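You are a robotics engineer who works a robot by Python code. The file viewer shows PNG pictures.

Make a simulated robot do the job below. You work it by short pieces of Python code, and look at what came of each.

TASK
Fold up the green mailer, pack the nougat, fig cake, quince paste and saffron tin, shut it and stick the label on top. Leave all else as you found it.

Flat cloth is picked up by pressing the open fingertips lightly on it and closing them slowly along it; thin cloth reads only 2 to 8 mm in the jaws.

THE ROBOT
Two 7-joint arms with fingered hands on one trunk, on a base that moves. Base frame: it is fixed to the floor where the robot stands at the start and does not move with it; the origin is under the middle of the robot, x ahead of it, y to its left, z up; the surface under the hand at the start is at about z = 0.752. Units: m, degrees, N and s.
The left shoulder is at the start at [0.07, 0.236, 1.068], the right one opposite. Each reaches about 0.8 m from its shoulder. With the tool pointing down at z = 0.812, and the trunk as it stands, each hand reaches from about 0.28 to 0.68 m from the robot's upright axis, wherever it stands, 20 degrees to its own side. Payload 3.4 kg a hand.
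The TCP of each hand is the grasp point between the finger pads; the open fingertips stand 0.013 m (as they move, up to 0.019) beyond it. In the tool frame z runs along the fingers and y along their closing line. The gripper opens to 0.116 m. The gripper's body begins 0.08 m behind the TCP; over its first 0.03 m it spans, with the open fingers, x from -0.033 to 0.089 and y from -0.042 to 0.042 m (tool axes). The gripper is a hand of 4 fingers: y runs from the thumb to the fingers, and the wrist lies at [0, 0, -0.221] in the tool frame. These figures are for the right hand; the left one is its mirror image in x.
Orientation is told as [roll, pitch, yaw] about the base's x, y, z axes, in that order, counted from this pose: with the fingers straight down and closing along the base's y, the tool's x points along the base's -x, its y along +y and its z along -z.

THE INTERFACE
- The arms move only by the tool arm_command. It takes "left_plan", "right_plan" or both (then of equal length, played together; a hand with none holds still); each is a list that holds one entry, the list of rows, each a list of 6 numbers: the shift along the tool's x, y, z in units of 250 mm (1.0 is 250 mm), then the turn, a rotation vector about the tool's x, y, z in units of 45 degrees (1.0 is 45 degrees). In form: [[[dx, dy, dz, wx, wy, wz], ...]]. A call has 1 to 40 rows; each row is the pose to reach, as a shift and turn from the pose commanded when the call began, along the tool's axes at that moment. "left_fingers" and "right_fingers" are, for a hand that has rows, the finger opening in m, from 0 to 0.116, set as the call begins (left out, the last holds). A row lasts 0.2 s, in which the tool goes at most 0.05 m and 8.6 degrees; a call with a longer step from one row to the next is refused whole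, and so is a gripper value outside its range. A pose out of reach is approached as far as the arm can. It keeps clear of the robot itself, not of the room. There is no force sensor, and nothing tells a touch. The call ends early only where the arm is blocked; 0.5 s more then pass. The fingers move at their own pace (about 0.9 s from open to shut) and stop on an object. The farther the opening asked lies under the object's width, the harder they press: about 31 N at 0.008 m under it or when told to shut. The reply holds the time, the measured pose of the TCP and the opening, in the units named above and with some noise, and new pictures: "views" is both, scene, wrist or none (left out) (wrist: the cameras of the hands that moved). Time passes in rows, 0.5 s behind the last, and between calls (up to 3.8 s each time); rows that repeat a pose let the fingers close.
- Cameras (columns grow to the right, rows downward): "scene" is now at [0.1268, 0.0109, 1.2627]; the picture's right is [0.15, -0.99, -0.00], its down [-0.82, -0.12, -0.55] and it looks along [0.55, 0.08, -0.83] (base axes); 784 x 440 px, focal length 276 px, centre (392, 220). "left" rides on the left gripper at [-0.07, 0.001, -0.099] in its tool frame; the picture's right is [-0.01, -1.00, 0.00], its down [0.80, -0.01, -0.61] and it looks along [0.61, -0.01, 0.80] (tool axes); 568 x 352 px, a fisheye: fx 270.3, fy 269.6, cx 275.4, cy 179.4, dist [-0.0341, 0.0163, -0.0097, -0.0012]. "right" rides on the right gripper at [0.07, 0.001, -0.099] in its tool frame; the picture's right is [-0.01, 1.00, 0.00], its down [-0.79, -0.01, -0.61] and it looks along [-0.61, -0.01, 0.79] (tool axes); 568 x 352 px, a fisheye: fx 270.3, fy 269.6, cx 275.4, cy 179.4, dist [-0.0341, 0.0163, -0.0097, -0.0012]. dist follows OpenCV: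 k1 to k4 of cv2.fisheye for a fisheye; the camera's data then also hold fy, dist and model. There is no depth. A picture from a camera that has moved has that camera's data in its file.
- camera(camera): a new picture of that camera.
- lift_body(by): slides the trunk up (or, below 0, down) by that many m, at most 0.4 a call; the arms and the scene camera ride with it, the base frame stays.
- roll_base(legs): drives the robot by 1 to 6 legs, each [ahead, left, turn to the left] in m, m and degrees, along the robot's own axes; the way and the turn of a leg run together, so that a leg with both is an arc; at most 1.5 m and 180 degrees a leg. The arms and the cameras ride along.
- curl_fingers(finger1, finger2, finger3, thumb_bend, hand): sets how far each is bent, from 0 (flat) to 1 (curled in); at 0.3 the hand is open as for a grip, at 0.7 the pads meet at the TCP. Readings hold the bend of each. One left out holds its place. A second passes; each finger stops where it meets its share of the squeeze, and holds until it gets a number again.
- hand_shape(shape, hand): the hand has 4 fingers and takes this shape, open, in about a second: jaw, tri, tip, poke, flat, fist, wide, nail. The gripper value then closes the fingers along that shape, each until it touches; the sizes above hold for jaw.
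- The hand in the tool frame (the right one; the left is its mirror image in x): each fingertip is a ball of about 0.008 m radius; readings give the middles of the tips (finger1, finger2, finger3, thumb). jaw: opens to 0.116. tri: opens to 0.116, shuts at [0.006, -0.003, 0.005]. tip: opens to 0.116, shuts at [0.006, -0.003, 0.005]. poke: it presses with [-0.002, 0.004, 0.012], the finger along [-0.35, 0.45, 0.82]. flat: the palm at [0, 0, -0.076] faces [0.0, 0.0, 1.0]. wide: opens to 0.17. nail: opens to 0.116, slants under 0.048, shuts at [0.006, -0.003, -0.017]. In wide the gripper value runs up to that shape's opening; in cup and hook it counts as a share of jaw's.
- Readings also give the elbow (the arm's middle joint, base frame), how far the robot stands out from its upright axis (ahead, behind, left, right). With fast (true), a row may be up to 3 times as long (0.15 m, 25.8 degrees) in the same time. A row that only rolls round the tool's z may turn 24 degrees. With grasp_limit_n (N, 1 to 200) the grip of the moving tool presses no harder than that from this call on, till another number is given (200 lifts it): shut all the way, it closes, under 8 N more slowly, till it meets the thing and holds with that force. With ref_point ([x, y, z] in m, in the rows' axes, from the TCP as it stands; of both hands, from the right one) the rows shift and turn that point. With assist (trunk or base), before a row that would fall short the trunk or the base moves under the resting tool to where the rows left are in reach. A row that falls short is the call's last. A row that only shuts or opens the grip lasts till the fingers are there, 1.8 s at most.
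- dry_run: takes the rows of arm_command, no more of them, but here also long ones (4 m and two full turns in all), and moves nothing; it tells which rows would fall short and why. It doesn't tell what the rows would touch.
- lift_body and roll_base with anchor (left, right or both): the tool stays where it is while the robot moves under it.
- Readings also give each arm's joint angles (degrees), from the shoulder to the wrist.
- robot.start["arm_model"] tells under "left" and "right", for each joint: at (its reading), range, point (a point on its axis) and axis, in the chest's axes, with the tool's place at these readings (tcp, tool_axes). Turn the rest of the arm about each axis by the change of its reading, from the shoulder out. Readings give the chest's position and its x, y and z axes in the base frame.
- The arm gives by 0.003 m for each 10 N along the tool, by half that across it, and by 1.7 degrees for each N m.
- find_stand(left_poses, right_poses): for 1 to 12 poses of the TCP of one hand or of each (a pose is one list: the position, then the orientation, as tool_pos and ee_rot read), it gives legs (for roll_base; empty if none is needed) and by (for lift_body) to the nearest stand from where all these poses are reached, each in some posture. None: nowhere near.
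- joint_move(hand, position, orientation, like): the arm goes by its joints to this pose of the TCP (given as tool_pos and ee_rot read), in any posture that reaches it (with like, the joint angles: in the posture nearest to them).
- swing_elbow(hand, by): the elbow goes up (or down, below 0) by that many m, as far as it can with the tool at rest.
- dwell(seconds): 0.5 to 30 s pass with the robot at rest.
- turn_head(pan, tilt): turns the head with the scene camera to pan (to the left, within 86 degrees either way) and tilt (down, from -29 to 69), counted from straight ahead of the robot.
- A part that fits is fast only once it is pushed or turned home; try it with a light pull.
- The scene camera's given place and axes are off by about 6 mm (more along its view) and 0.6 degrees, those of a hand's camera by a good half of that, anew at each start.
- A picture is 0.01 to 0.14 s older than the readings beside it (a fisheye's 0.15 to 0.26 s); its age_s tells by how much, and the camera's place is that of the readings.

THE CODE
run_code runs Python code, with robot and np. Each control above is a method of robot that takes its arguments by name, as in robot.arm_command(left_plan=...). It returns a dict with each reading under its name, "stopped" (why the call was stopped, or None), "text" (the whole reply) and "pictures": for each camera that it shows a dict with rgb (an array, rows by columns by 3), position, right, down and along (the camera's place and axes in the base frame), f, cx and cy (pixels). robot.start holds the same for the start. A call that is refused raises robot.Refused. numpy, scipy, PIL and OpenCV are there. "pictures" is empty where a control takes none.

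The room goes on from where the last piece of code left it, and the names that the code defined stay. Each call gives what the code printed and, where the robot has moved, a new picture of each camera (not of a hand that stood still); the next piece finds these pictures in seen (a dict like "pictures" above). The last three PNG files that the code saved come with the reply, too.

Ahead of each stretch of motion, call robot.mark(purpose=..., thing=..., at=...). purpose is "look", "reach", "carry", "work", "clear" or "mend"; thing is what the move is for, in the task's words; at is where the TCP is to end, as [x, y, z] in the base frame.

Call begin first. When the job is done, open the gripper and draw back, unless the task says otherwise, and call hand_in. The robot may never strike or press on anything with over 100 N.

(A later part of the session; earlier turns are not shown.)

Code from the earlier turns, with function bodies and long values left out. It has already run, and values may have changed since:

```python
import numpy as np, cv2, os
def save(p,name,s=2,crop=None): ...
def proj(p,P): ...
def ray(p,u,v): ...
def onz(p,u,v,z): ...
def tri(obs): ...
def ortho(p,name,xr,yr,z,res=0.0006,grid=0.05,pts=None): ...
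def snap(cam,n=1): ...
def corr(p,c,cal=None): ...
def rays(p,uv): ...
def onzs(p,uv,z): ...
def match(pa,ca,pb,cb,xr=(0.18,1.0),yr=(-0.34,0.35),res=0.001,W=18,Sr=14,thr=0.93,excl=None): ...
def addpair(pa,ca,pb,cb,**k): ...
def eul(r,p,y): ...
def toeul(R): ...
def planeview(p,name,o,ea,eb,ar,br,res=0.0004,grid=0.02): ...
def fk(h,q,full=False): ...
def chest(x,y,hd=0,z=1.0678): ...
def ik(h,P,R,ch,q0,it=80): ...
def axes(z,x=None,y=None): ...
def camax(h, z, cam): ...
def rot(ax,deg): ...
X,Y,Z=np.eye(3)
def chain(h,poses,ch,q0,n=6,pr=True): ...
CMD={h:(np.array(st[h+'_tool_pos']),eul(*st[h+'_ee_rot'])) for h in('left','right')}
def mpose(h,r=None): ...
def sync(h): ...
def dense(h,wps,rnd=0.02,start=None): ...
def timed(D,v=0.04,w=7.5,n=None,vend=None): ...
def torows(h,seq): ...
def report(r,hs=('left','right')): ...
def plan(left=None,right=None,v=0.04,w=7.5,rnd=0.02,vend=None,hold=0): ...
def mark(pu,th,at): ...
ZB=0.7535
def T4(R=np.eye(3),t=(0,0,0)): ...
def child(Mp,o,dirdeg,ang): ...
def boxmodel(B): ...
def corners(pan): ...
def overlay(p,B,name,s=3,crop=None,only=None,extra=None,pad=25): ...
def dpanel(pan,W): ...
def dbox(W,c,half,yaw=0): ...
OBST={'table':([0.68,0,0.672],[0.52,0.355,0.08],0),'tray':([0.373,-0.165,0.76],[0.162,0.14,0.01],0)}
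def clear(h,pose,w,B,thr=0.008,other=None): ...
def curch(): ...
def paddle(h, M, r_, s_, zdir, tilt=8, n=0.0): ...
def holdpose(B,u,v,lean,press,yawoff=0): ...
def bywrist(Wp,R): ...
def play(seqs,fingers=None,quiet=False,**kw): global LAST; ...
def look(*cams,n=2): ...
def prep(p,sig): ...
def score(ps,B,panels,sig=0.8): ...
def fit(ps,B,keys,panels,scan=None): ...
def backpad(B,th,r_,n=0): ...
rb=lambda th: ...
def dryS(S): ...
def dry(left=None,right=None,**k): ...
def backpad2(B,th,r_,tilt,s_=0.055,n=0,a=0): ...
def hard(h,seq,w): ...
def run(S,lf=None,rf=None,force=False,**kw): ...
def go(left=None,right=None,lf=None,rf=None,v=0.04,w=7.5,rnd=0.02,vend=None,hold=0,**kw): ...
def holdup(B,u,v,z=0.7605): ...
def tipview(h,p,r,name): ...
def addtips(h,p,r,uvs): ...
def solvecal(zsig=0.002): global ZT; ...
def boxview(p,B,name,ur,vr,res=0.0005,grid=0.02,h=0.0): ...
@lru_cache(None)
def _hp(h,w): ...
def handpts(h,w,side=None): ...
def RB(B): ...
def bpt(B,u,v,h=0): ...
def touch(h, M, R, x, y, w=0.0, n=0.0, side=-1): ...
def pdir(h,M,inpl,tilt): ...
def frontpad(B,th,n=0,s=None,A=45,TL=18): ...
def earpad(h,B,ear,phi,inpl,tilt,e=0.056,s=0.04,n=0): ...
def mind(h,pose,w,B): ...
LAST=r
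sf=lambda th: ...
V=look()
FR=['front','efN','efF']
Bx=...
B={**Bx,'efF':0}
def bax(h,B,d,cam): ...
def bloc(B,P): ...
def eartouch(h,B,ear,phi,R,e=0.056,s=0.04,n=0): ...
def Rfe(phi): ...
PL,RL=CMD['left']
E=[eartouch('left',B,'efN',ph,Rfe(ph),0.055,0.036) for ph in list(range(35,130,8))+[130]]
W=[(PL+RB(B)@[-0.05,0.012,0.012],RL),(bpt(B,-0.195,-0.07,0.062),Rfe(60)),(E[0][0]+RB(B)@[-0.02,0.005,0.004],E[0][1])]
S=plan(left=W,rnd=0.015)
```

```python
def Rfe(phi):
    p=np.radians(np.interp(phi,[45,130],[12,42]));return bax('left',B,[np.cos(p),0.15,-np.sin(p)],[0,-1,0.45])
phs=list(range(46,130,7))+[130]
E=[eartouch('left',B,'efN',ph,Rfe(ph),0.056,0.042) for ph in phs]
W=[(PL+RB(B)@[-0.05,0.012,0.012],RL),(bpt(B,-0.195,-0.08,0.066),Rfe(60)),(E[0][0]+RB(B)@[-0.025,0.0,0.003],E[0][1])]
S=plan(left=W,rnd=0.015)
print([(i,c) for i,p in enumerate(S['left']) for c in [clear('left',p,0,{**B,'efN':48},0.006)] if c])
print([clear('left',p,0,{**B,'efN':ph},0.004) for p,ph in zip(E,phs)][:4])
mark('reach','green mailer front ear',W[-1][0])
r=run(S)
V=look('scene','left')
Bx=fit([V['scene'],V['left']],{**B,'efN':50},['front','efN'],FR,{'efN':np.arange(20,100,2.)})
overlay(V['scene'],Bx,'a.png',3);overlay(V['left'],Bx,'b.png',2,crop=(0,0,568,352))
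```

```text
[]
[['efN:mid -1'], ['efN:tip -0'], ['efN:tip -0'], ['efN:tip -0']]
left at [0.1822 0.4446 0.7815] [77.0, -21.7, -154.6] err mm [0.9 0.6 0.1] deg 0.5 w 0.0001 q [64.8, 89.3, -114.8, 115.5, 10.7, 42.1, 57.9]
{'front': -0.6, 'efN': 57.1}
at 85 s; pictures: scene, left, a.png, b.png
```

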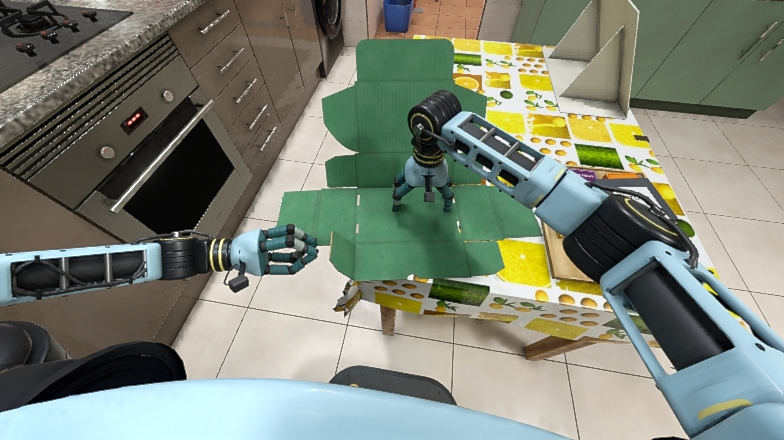

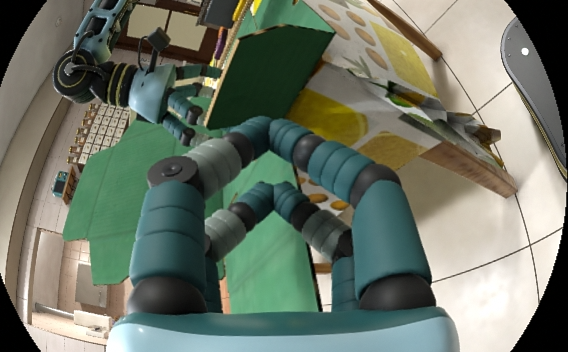

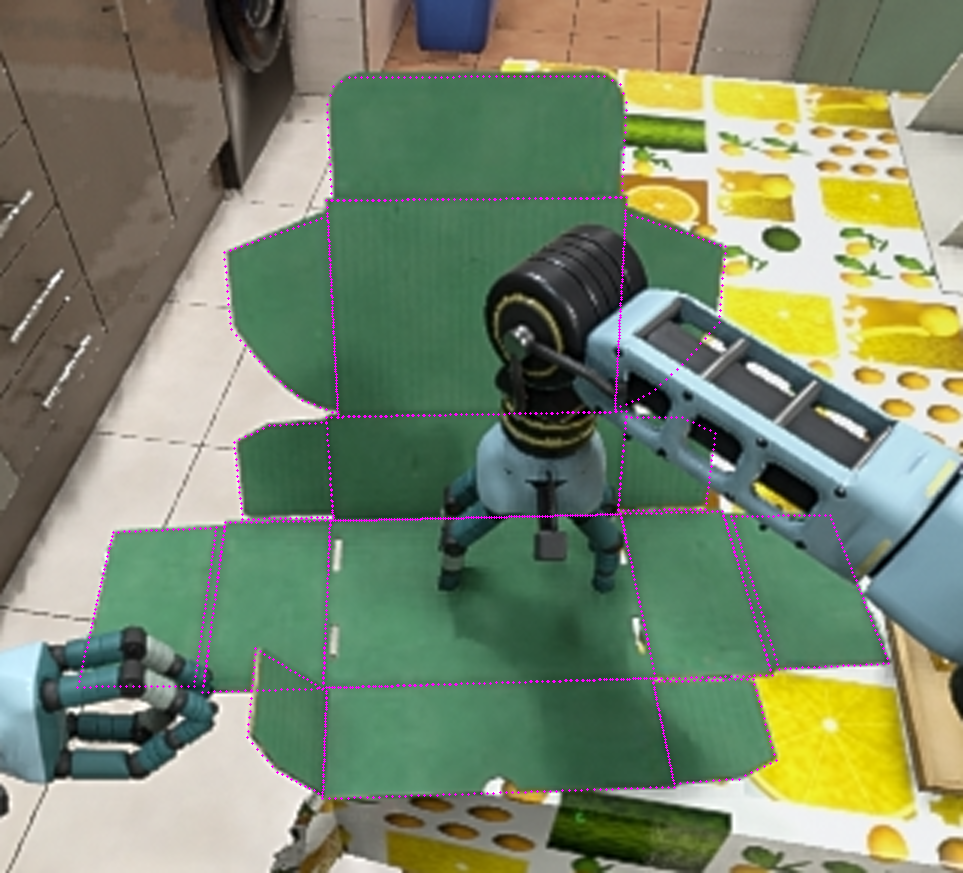

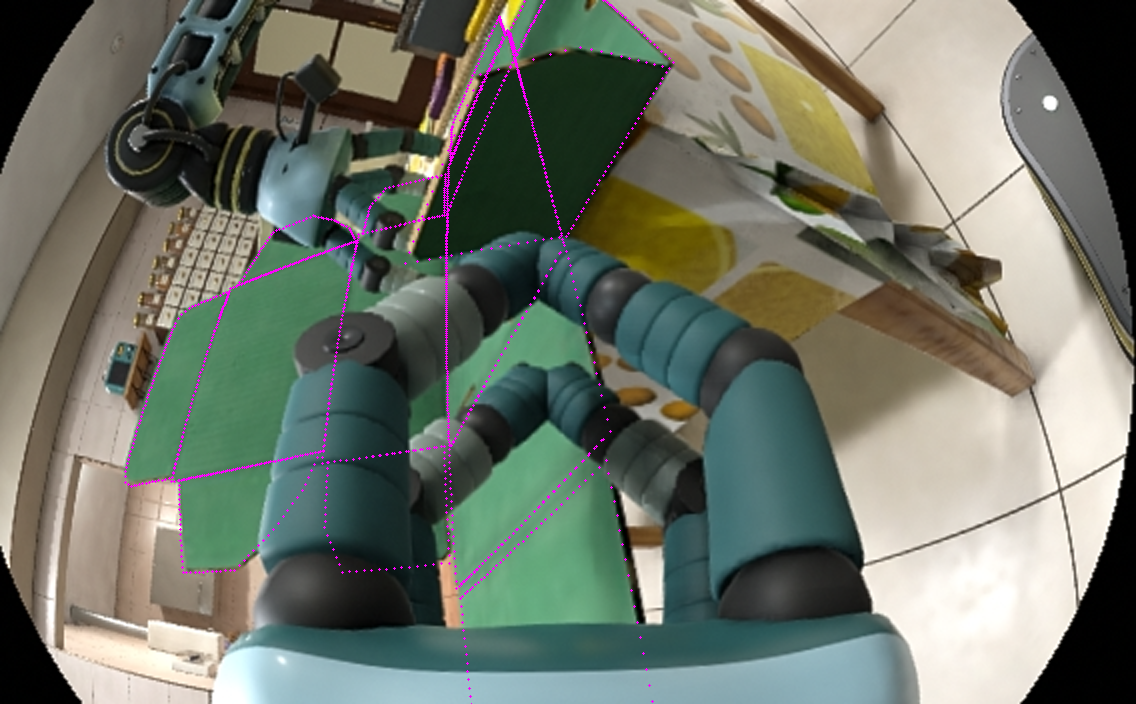

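```python
B.update(front=0,efN=57)
phs=list(range(53,135,7))+[135]
E=[eartouch('left',B,'efN',ph,Rfe(ph),0.056,0.040) for ph in phs]
mark('work','green mailer front ear',E[-1][0])
r=go(left=E,v=0.025,w=7,rnd=0.006)
V=look('scene','left')
Bx=fit([V['scene'],V['left']],{**B,'efN':130},['efN'],FR,{'efN':np.arange(110,145,2.)})
overlay(V['scene'],Bx,'a.png',3);overlay(V['left'],Bx,'b.png',2,crop=(0,0,568,352))
```

```text
left at [0.1975 0.3389 0.8072] [48.5, -9.0, -149.4] err mm [-1.6 -0.9  3.9] deg 0.6 w 0.0001 q [-1.4, 60.1, -21.5, 138.3, -110.1, 51.6, 170.6]
{'efN': 120.4}
at 88 s; pictures: scene, left, a.png, b.png
```

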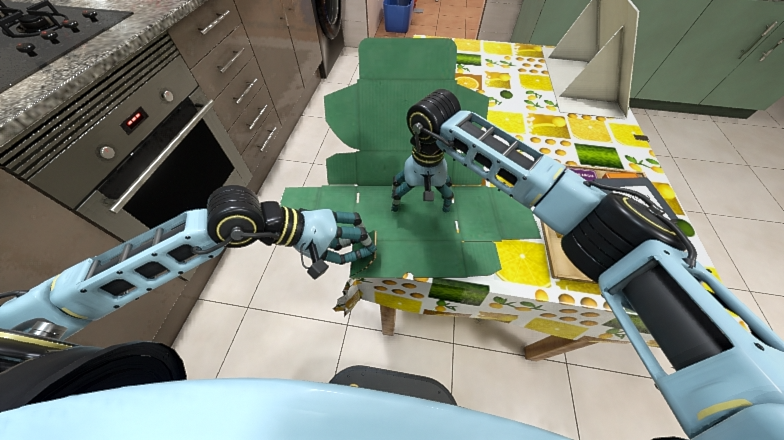

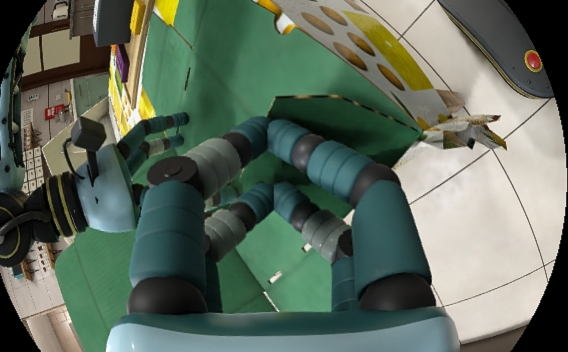

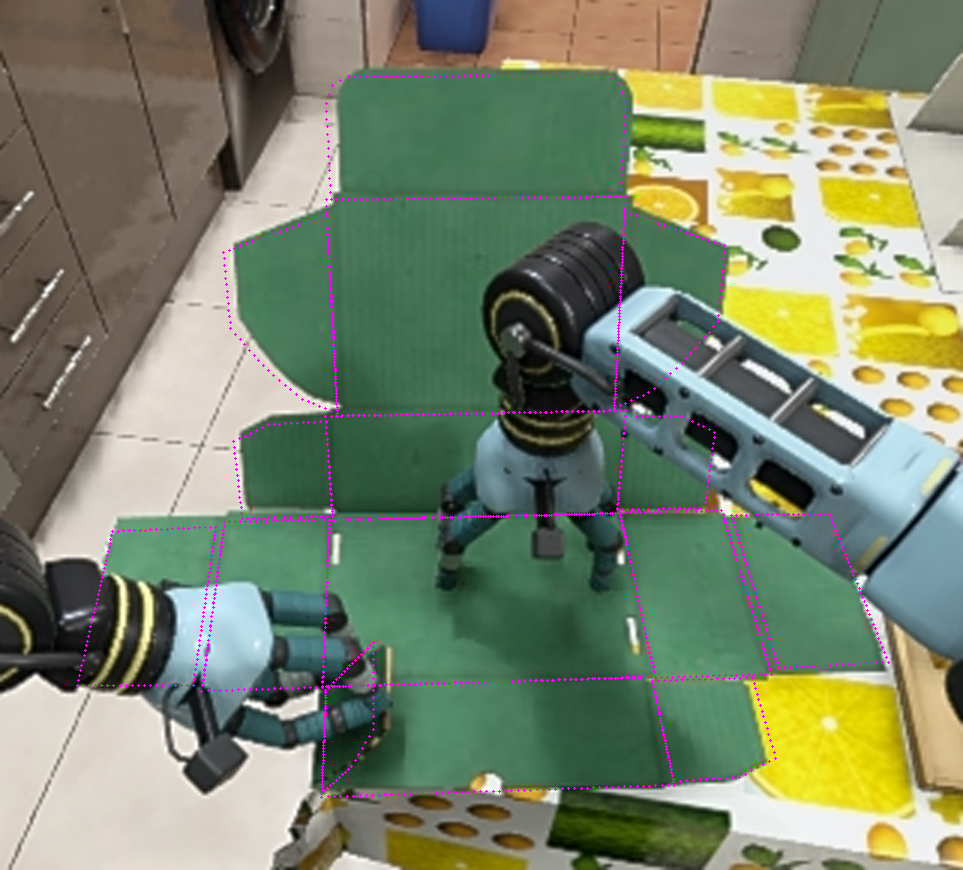

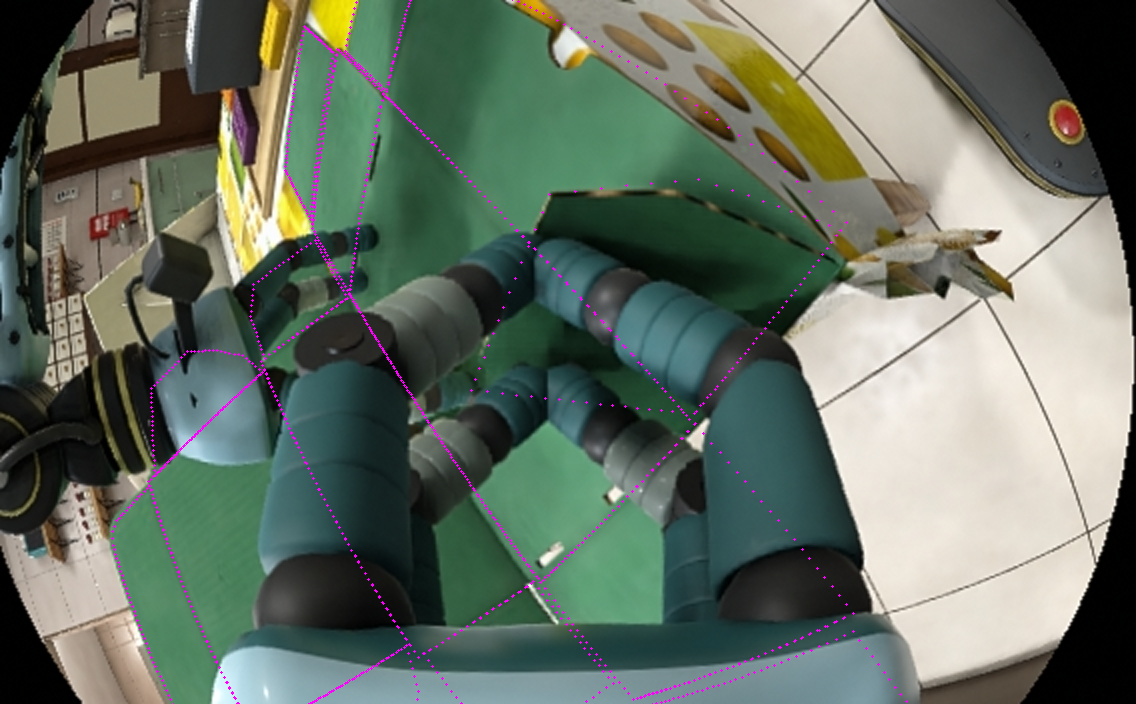

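```python
Bx=fit([V['scene']],{**B,'yaw':-80.2},['x','y','yaw'],['oF','iF','oN','iN','base','lid','dN','tuck','efF'])
B.update({k:Bx[k] for k in('x','y','yaw')});B['efN']=75
SH=np.array([0.010,0.028,0]);B2={**B,'x':B['x']+SH[0],'y':B['y']+SH[1]}
def Rfw(B,th):
    p=np.radians(np.interp(th,[0,30,90],[6,10,32]));a=np.radians(np.interp(th,[0,30,90],[12,22,48]))
    return bax('left',B,[np.cos(p)*np.cos(a),np.cos(p)*np.sin(a),-np.sin(p)],[0,0,-1])
def fwall(B,th,n=0,r_=None,s=None):
    return touch('left',boxmodel({**B,'front':th})['front'][0],Rfw(B,th),r_ or np.interp(th,[0,60],[0.056,0.062]),s or np.interp(th,[0,35,70],[-0.101,-0.101,-0.092]),n=n)
PL,RL=CMD['left']
P0,Rp=fwall(B2,0,0.012);print(P0)
W=[(PL+RB(B)@[-0.045,-0.004,0.02],RL),(bpt(B,-0.21,-0.165,0.04),bax('left',B,[0.9,0.2,-0.35],[0,-1,-0.6])),(bpt(B2,-0.185,-0.165,-0.035),Rp),(P0+RB(B)@[-0.035,-0.005,0],Rp)]
PR,RR=CMD['right']
S=plan(left=W,right=[(PR+SH*1.04,RR)],rnd=0.015)
# the slide waits till the ear is let go
N=len(S['left']);S['right']=[(PR+SH*1.04*np.clip((i-2)/(N-6),0,1),RR) for i in range(N)]
print([(i,c) for i,p in enumerate(S['left']) for c in [clear('left',p,0,B2 if i>3 else {**B,'efN':110},0.008)] if c])
for th in range(0,95,10): print(th,clear('left',fwall(B2,th),0,{**B2,'front':th},0.01))
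print(dryS(S));dry(left=W+[(P0,Rp)]+[fwall(B2,th) for th in range(0,95,10)])
```

```text
{'x': 0.3224, 'y': 0.2753, 'yaw': -80.7}
[0.18272056 0.38800226 0.71322673]
[(0, ['efN:tip -9']), (4, ['efN:tip -7']), (5, ['efN:tip 4'])]
0 ['drape:tip -6', 'front:mid -3', 'efN:mid -2']
10 ['drape:tip -3', 'front:mid -3', 'efN:mid -3']
20 ['drape:tip 8', 'front:mid -4', 'efN:mid -4']
30 ['front:mid -4', 'efN:mid -4']
40 ['front:mid -5', 'efN:mid -5']
50 ['front:mid -5', 'efN:mid -5']
60 ['front:mid -5', 'efN:mid -5']
70 ['front:mid -4', 'efN:mid -3']
80 ['front:mid -1', 'efN:mid -0']
90 ['front:tip -0', 'efN:mid 2']
(True, '19 rows: every row is in reach')
25 rows: left hand would fall short: row 23, 24, 25 (row 23: joint 4 at its end (1 is at the shoulder); short by 0.004 m and 2.0 degrees; the last pose is in reach with the trunk moved by 0.05 m; with assist the robot looks for a place from which the rows are in reach)
at 89 s; pictures: scene
```

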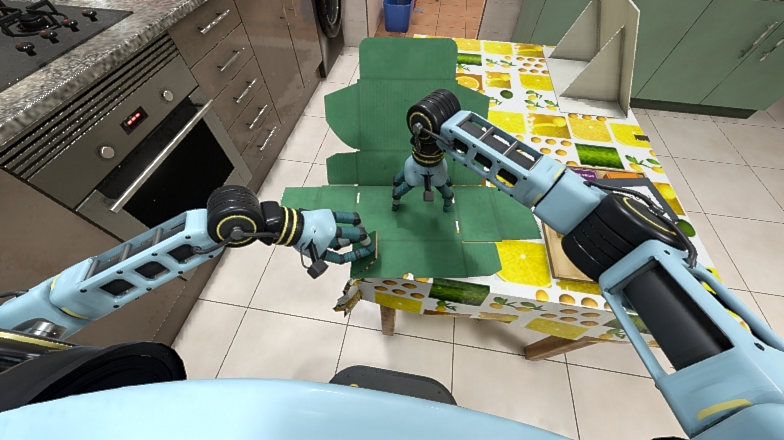

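```python
def backoff(h,pose,w,pans,dirv,gap=0.0):
    pts,rad,_=handpts(h,w);P,R=pose;P=np.array(P);W=pts@R.T
    for k in range(60):
        d=min((dpanel(p,P+W)-rad).min() for p in pans)
        if d>=gap-2e-4:break
        P=P+dirv*max(gap-d,3e-4)
    return P,R
SH=np.array([0.018,0.028,0]);B2={**B,'x':B['x']+SH[0],'y':B['y']+SH[1]}
def Rfw(B,th):
    p=np.radians(np.interp(th,[0,30,90],[5,10,20]));a=np.radians(np.interp(th,[0,30,90],[10,18,28]))
    return bax('left',B,[np.cos(p)*np.cos(a),np.cos(p)*np.sin(a),-np.sin(p)],[0,0,-1])
def fwall(B,th,n=0):
    Pm=boxmodel({**B,'front':th});M=Pm['front'][0]
    p=touch('left',M,Rfw(B,th),np.interp(th,[0,60],[0.049,0.060]),np.interp(th,[0,35,70],[-0.101,-0.101,-0.095]))
    return backoff('left',p,0,[Pm['front']],-M[:3,2],n)
P0,Rp=fwall(B2,0,0.010);print(P0)
W=[(PL+RB(B)@[-0.045,-0.004,0.02],RL),(bpt(B,-0.21,-0.16,0.04),bax('left',B,[0.9,0.2,-0.35],[0,-1,-0.6])),(bpt(B2,-0.185,-0.16,-0.035),Rp),(P0+RB(B)@[-0.035,-0.005,0],Rp)]
S=plan(left=W,rnd=0.015)
N=len(S['left']);S['right']=[(PR+SH*1.04*np.clip((i-2)/(N-6),0,1),RR) for i in range(N)]
print([(i,c) for i,p in enumerate(S['left']) for c in [clear('left',p,0,B2 if i>3 else {**B,'efN':110},0.008)] if c])
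for th in range(0,95,10): print(th,clear('left',fwall(B2,th),0,{**B2,'front':th},0.01))
if dry(left=W+[(P0,Rp)]+[fwall(B2,th) for th in range(0,95,10)]):
    mark('reach','green mailer front wall',W[-1][0])
    r=run(S,force=True)
    V=look('scene','left')
    B=fit([V['scene']],B2,['x','y','yaw'],['oF','iF','oN','iN','base','front','efF'])
    B=fit([V['scene'],V['left']],B,['efN'],FR,{'efN':np.arange(55,100,2.)})
    overlay(V['scene'],B,'a.png',3);overlay(V['left'],B,'b.png',2,crop=(0,0,568,352))
```

```text
[0.19796227 0.38891739 0.71218497]
[(0, ['efN:tip -9']), (4, ['efN:tip -5']), (5, ['efN:tip 6'])]
0 ['drape:mid 1', 'front:mid -0', 'efN:mid 1']
10 ['drape:tip -2', 'front:mid -0', 'efN:mid 0']
20 ['drape:tip 2', 'front:mid 0', 'efN:mid 1']
30 ['front:mid -0', 'efN:mid 1']
40 ['front:mid 0', 'efN:mid 1']
50 ['front:mid -0', 'efN:mid 0']
60 ['front:mid -0', 'efN:mid 0']
70 ['front:mid -0', 'efN:mid 1']
80 ['front:mid 0', 'efN:mid 1']
90 ['front:mid -0', 'efN:mid 1']
23 rows: every row is in reach
left at [0.1877 0.4218 0.7128] [-1.6, 85.2, 107.7] err mm [ 0.3 -0.8  0.6] deg 0.2 w 0.0001 q [-23.2, 23.5, 7.7, 96.5, -66.0, 75.1, -13.4]
right at [0.369  0.2696 0.7658] [-0.1, 0.1, 8.9] err mm [-0.3 -1.4  5.8] deg 0.3 w 0.0998 q [70.2, -1.1, -72.5, 55.2, -116.3, 92.6, 134.1]
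{'x': 0.3389, 'y': 0.296, 'yaw': -80.4}
{'efN': 70.9}
at 93 s; pictures: scene, right, left, a.png, b.png
```

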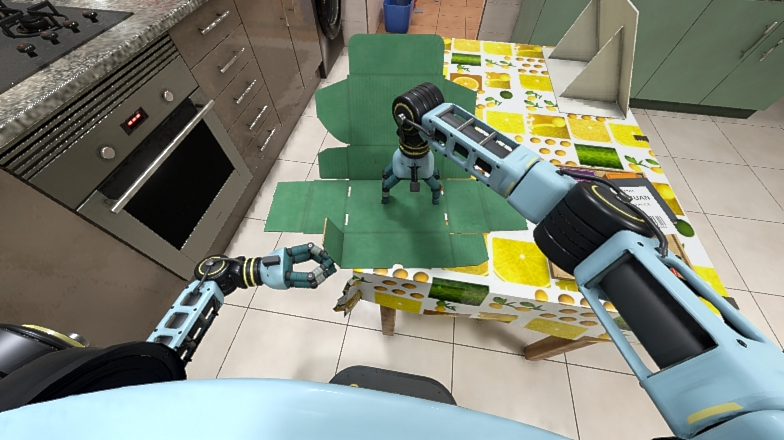

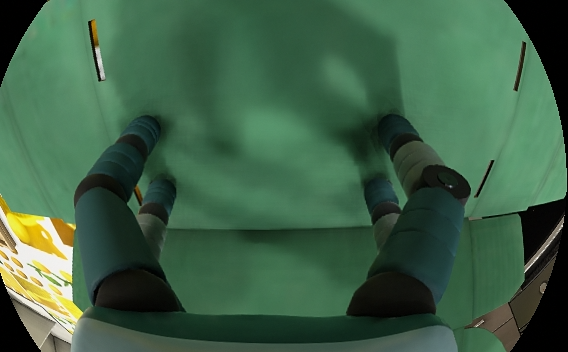

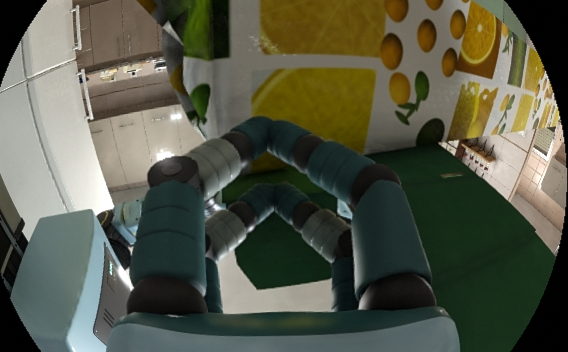

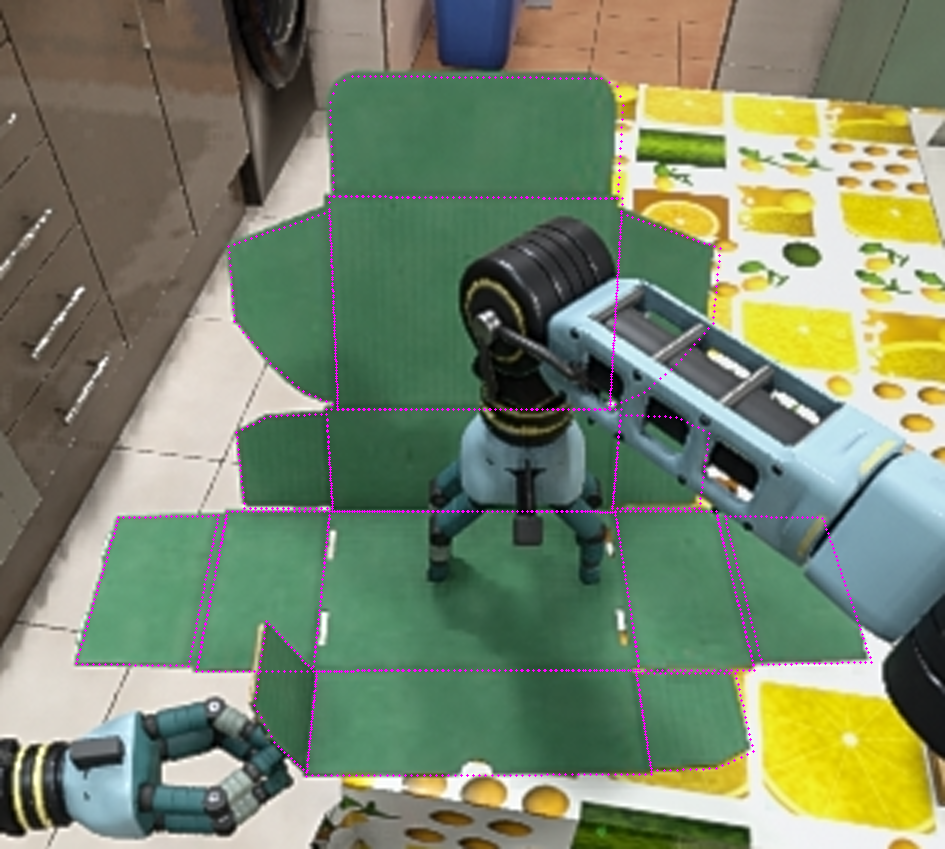

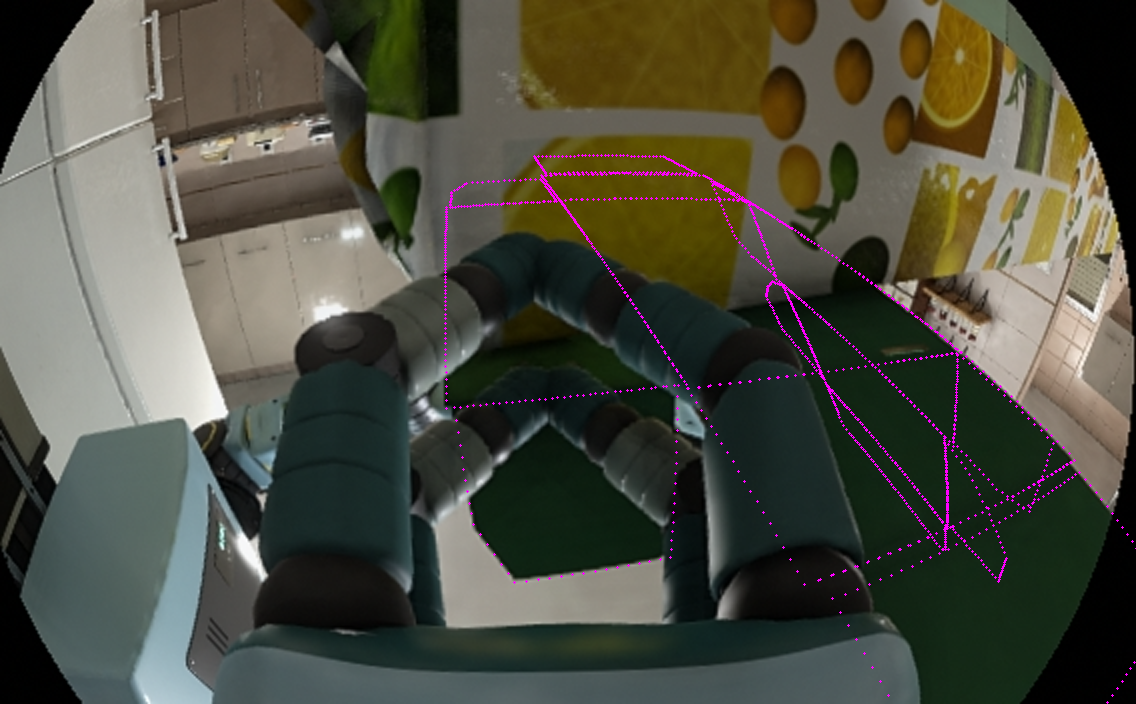

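```python
P0,Rp=fwall(B,0,0.002);print(P0)
mark('reach','green mailer front wall',P0)
r=go(left=[(P0+[0,0.012,-0.003],Rp),(P0,Rp)],v=0.015,rnd=0.004,force=True)
```

```text
[0.19613637 0.38088859 0.72018497]
left at [0.1953 0.3839 0.7199] [-0.4, 84.8, 109.4] err mm [-0.8  3.  -0.3] deg 0.3 w 0.0001 q [-22.8, 20.6, 4.2, 101.1, -70.7, 69.9, -9.9]
at 95 s; pictures: scene, left
```

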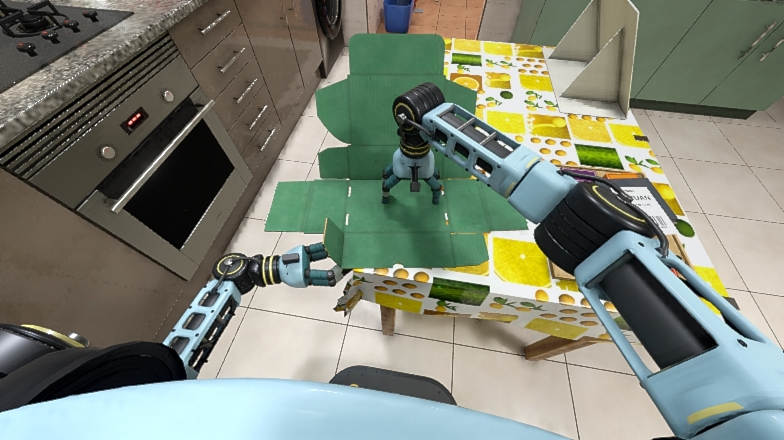

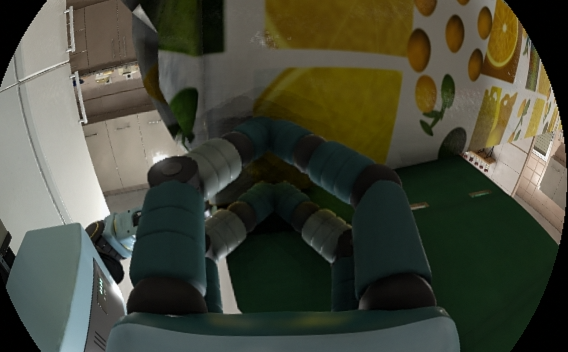

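```python
def fwall(B,th,n=0):
    Pm=boxmodel({**B,'front':th});M=Pm['front'][0]
    p=touch('left',M,Rfw(B,th),np.interp(th,[0,60],[0.049,0.060]),np.interp(th,[0,15,40,70],[-0.105,-0.104,-0.099,-0.093]))
    return backoff('left',p,0,[Pm['front']],-M[:3,2],n)
W=[fwall(B,th) for th in list(range(0,90,7))+[92]]
mark('work','green mailer front wall',W[-1][0])
r=go(left=W,v=0.014,w=6,rnd=0.003,force=True)
V=look('scene','left')
Bx=fit([V['scene'],V['left']],{**B,'front':90},['front','efN'],FR,{'front':np.arange(0,100,2.)})
overlay(V['scene'],Bx,'a.png',3);overlay(V['left'],Bx,'b.png',2,crop=(0,0,568,352))
```

```text
left at [0.2228 0.3765 0.8045] [-0.3, 70.1, 127.4] err mm [-1.1  0.3  0.7] deg 0.2 w 0.0001 q [-31.5, 25.2, 5.7, 134.5, -104.1, 49.2, 35.7]
{'front': 10.3, 'efN': 70.9}
at 98 s; pictures: scene, left, a.png, b.png
```

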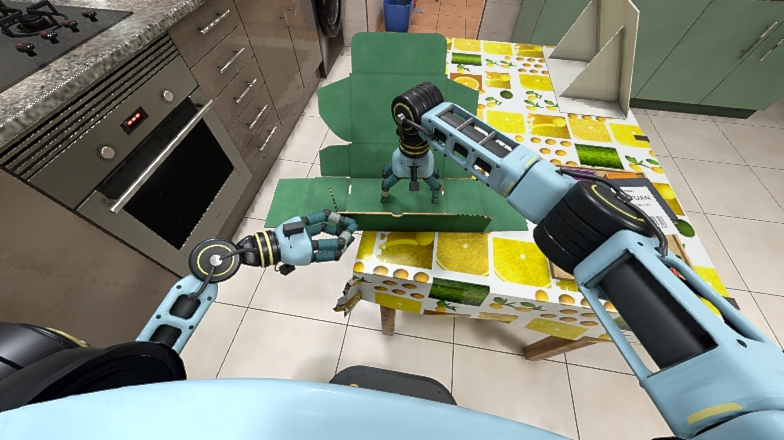

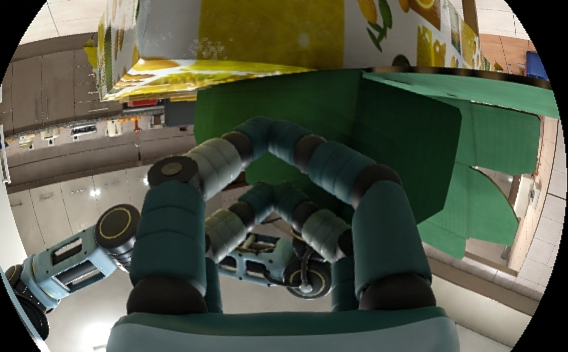

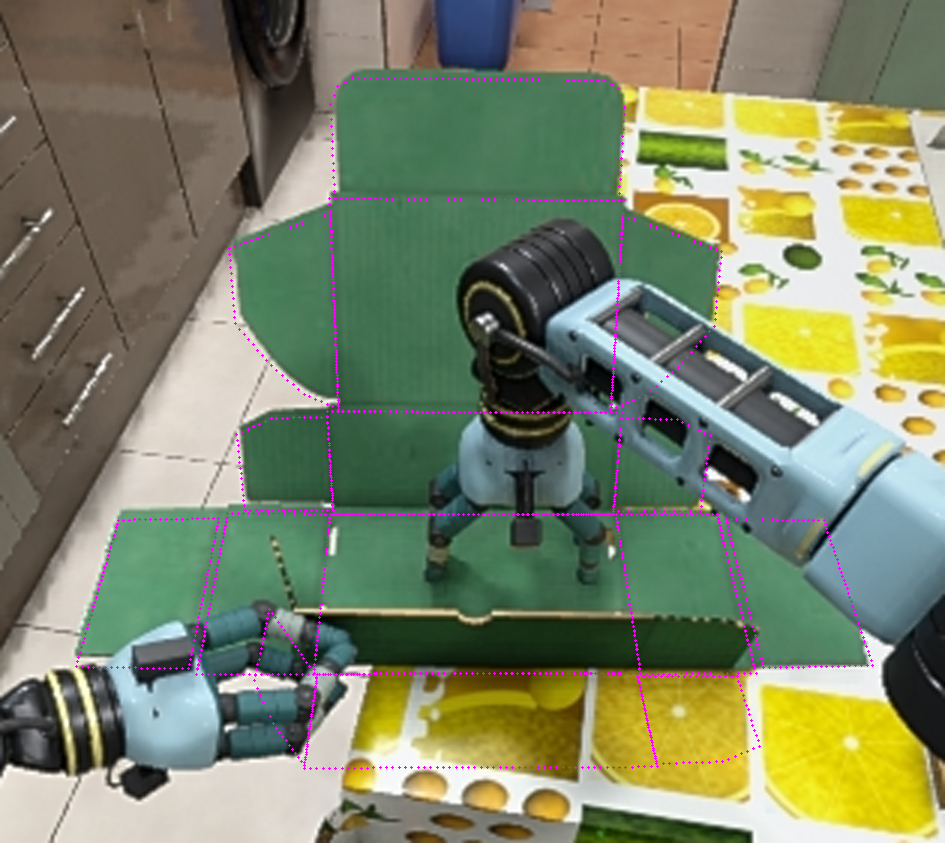

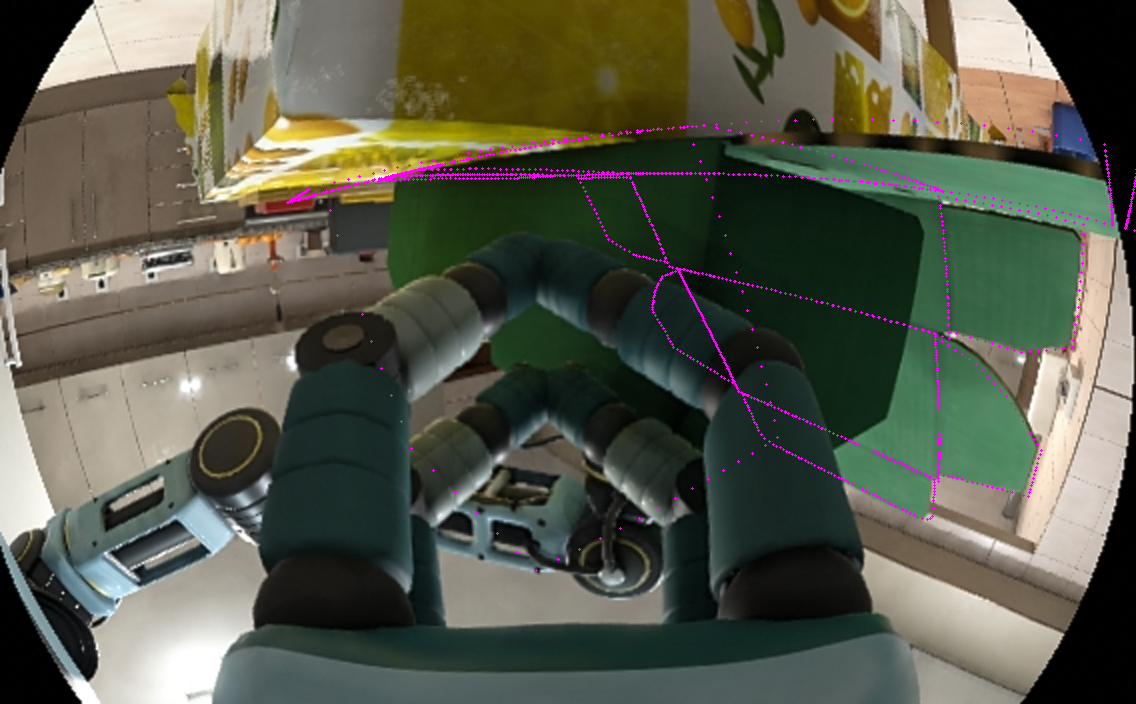

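```python
Bx=fit([V['scene']],{**B,'front':82,'x':B['x']+0.002,'yaw':-81.3},['x','y','yaw'],['oF','iF','oN','iN','base','back','ebN','dN'])
Bx=fit([V['scene'],V['left']],Bx,['front','efN'],FR,{'front':np.arange(70,100,2.)})
print(clear('left',mpose('left'),0,Bx,0.01))
overlay(V['scene'],Bx,'a.png',3);overlay(V['left'],Bx,'b.png',2,crop=(0,0,568,352))
```

```text
{'x': 0.3437, 'y': 0.297, 'yaw': -81.5}
{'front': 83.0, 'efN': 70.4}
['front:mid -4', 'efN:mid -3']
at 98 s; pictures: a.png, b.png
```

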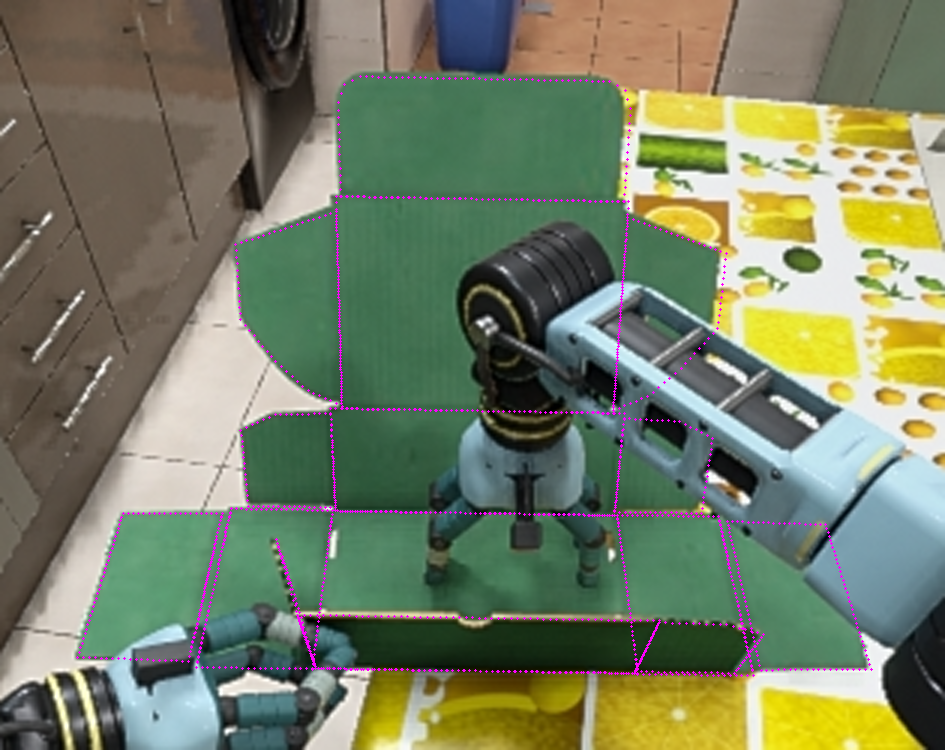

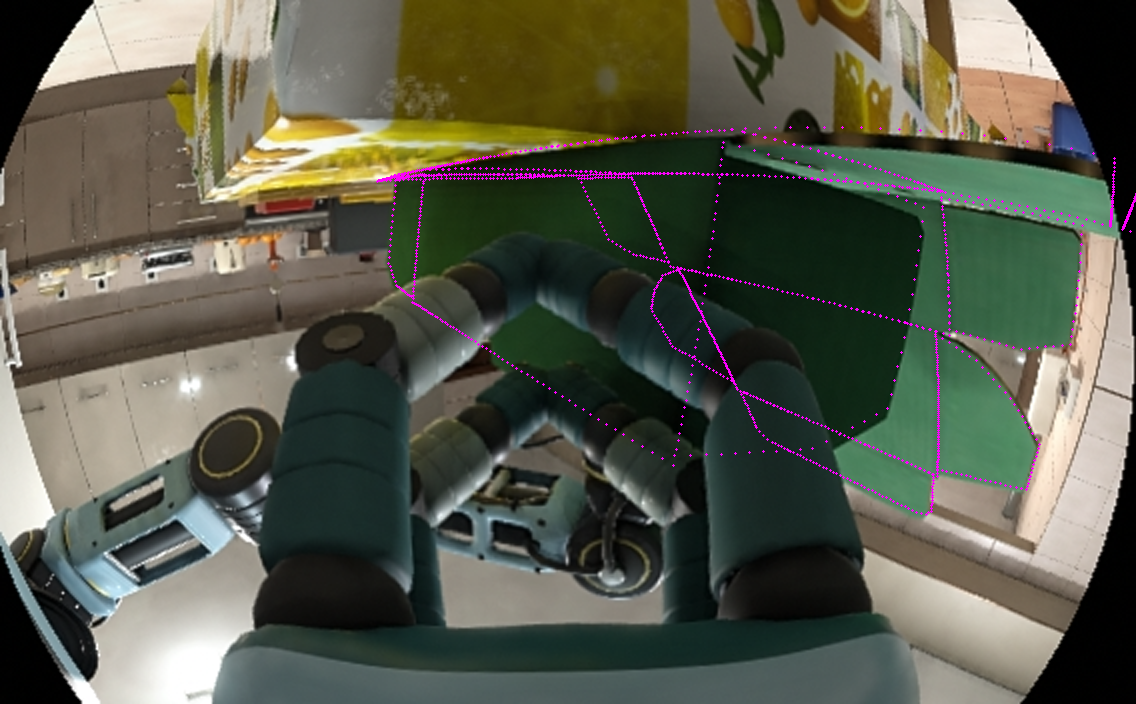

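```python
B=dict(Bx)
def wallR(h,B,wall,end,alpha,pitch):
    # hand at one end of a wall, flat side toward the ear; alpha: turn toward the wall's inner normal
    M=boxmodel(B)[wall][0];s_=M[:3,0];n_=M[:3,2];u_=RB(B)@X*(1 if end=='N' else -1)
    a,p=np.radians([alpha,pitch])
    return camax(h,np.cos(p)*(u_*np.cos(a)+n_*np.sin(a))-np.sin(p)*s_,u_*np.sin(a)-n_*np.cos(a))
def earpush(h,B,ear,phi,alpha,pitch,e=0.057,s=0.04,gap=0):
    wall='back' if ear[1]=='b' else 'front';R=wallR(h,B,wall,ear[2],alpha,pitch)
    pan=boxmodel({**B,ear:phi})[ear]
    return backoff(h,eartouch(h,B,ear,phi,R,e,s),0,[pan],-pan[0][:3,2],gap)
def ebn(ph,gap=0): return earpush('left',B,'ebN',ph,np.interp(ph,[0,40,140],[-8,-10,-42]),np.interp(ph,[0,60,140],[14,20,22]),np.interp(ph,[0,30],[0.052,0.057]),np.interp(ph,[0,60,120],[0.048,0.042,0.036]),gap)
phs=list(range(0,140,10))+[140]
E=[ebn(ph) for ph in phs]
for p,ph in zip(E,phs): print(ph,bloc(B,p[0]).round(3),clear('left',p,0,{**B,'ebN':ph,'front':42},0.008,('right',mpose('right'),0.1)))
Pe,Re=ebn(0,0.012)
F1=fwall(B,95)
W=[F1,fwall(B,70,0.004),(bpt(B,-0.175,-0.13,0.06),F1[1]),(bpt(B,-0.25,0.0,0.10),bax('left',B,[0.9,0.25,-0.35],[0,0.6,-0.8])),(Pe+RB(B)@[-0.055,0.0,0.018],Re),(Pe,Re)]
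S=plan(left=W,rnd=0.012)
print([(i,c) for i,p in enumerate(S['left']) for c in [clear('left',p,0,{**B,'front':42 if i>5 else 90},0.008)] if c])
dry(left=W+E)
```

```text
0 [-0.175  0.13   0.026] ['ebN:mid 0']
10 [-0.178  0.118  0.031] ['ebN:mid 0']
20 [-0.179  0.108  0.036] ['ebN:tip -0']
30 [-0.178  0.099  0.04 ] ['ebN:tip 0']
40 [-0.175  0.09   0.043] ['ebN:tip 0']
50 [-0.17   0.082  0.046] ['ebN:tip 0']
60 [-0.164  0.074  0.049] ['ebN:tip 0']
70 [-0.157  0.068  0.052] ['ebN:tip 0']
80 [-0.149  0.063  0.053] ['ebN:tip 0']
90 [-0.14   0.059  0.054] ['ebN:tip 0']
100 [-0.131  0.057  0.054] ['ebN:tip 0']
110 [-0.121  0.055  0.054] ['ebN:tip 0']
120 [-0.108  0.051  0.055] ['ebN:tip 0']
130 [-0.091  0.046  0.059] ['ebN:tip -0']
140 [-0.075  0.043  0.06 ] ['ebN:tip 0']
[(0, ['front:mid 2', 'efN:mid 2'])]
21 rows: left hand would fall short: row 13, 14, 15 (row 13: the arm is stretched; short by 0.02 m and 4.0 degrees; another posture of the arm reaches the last pose; with assist the robot looks for a place from which the rows are in reach)
at 98 s; pictures: scene
```

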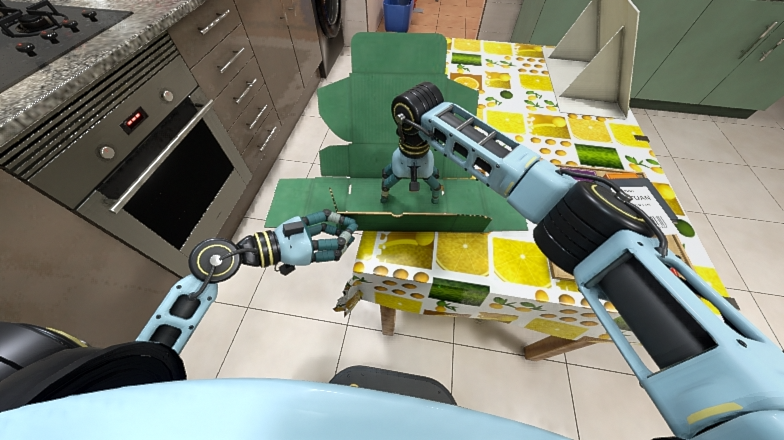

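```python
import re,ast
def cmdpos(h):
    t=robot.dry_run(**{h+'_plan':[[[0,0,0,0,0,0]]]})['text']
    T=np.array(ast.literal_eval(re.search(h+r' fingertips at the last pose[^\[]*(\[\[.*?\]\])',t).group(1)))
    return T.mean(0)-mpose(h)[1]@np.mean(LAST[h+'_fingertips'],0)
print(cmdpos('right'),CMD['right'][0],cmdpos('left'),CMD['left'][0])
W=[F1,F1,fwall(B,70,0.004),(bpt(B,-0.175,-0.13,0.06),F1[1]),(bpt(B,-0.25,-0.03,0.10),bax('left',B,[0.9,0.25,-0.35],[0,0.6,-0.8]))]
S1=plan(left=[F1],v=0.01,rnd=0,hold=1)
mark('work','green mailer front wall',F1[0]);r=run(S1)
mark('reach','green mailer back ear',Pe)
r=go(left=W[2:],rnd=0.015)
r=robot.roll_base(legs=[[0.06,0,0]],anchor='right');LAST=r;sync('left');report(r);print(r['chest position'],cmdpos('right'),CMD['right'][0])
V=look()
Bx=fit([V['scene']],{**B,'front':42},['x','y','yaw'],['oF','iF','base','back','ebN','dN'])
Bx=fit([V['scene'],V['left']],Bx,['front','efN'],FR,{'front':np.arange(20,70,2.)})
Bx=fit([V['left']],Bx,['back','lid'],['back','ebN','lid','dN','tuck'])
overlay(V['scene'],Bx,'a.png',3);overlay(V['left'],Bx,'b.png',2,crop=(0,0,568,352))
```

```text
[0.36978628 0.27086744 0.76117745] [0.36925165 0.27104503 0.76      ] [0.22409814 0.37623453 0.80347918] [0.2238802  0.37624405 0.80380575]
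left at [0.233  0.3801 0.8086] [0.0, 70.4, 126.7] err mm [-1.3  1.2  0.4] deg 0.5 w 0.0001 q [-28.2, 26.3, 5.7, 132.8, -102.6, 50.6, 36.3]
left at [0.2795 0.5398 0.8536] [-60.0, 46.0, 46.7] err mm [ 2.2 -0.1  0.1] deg 0.3 w 0.0001 q [-9.1, 43.9, 20.3, 102.5, -68.7, 78.5, -20.3]
left at [0.3382 0.5407 0.8544] [-59.9, 45.9, 46.8] err mm [0. 0. 0.] deg 0.0 w 0.0001 q [-9.3, 43.9, 20.5, 102.7, -68.9, 78.4, -20.2]
right at [0.37   0.2695 0.7659] [0.0, -0.1, 8.7] err mm [ 0.7 -1.5  5.9] deg 0.1 w 0.1008 q [65.8, 6.9, -73.4, 77.2, -116.8, 96.5, 146.7]
[-0.1059, 0.2446, 1.0693] [0.37023854 0.27091232 0.7660996 ] [0.36925165 0.27104503 0.76      ]
{'x': 0.3439, 'y': 0.2969, 'yaw': -81.6}
{'front': 44.4, 'efN': 68.4}
{'back': 57.0, 'lid': -2.6}
at 103 s; pictures: scene, left, a.png, b.png
```

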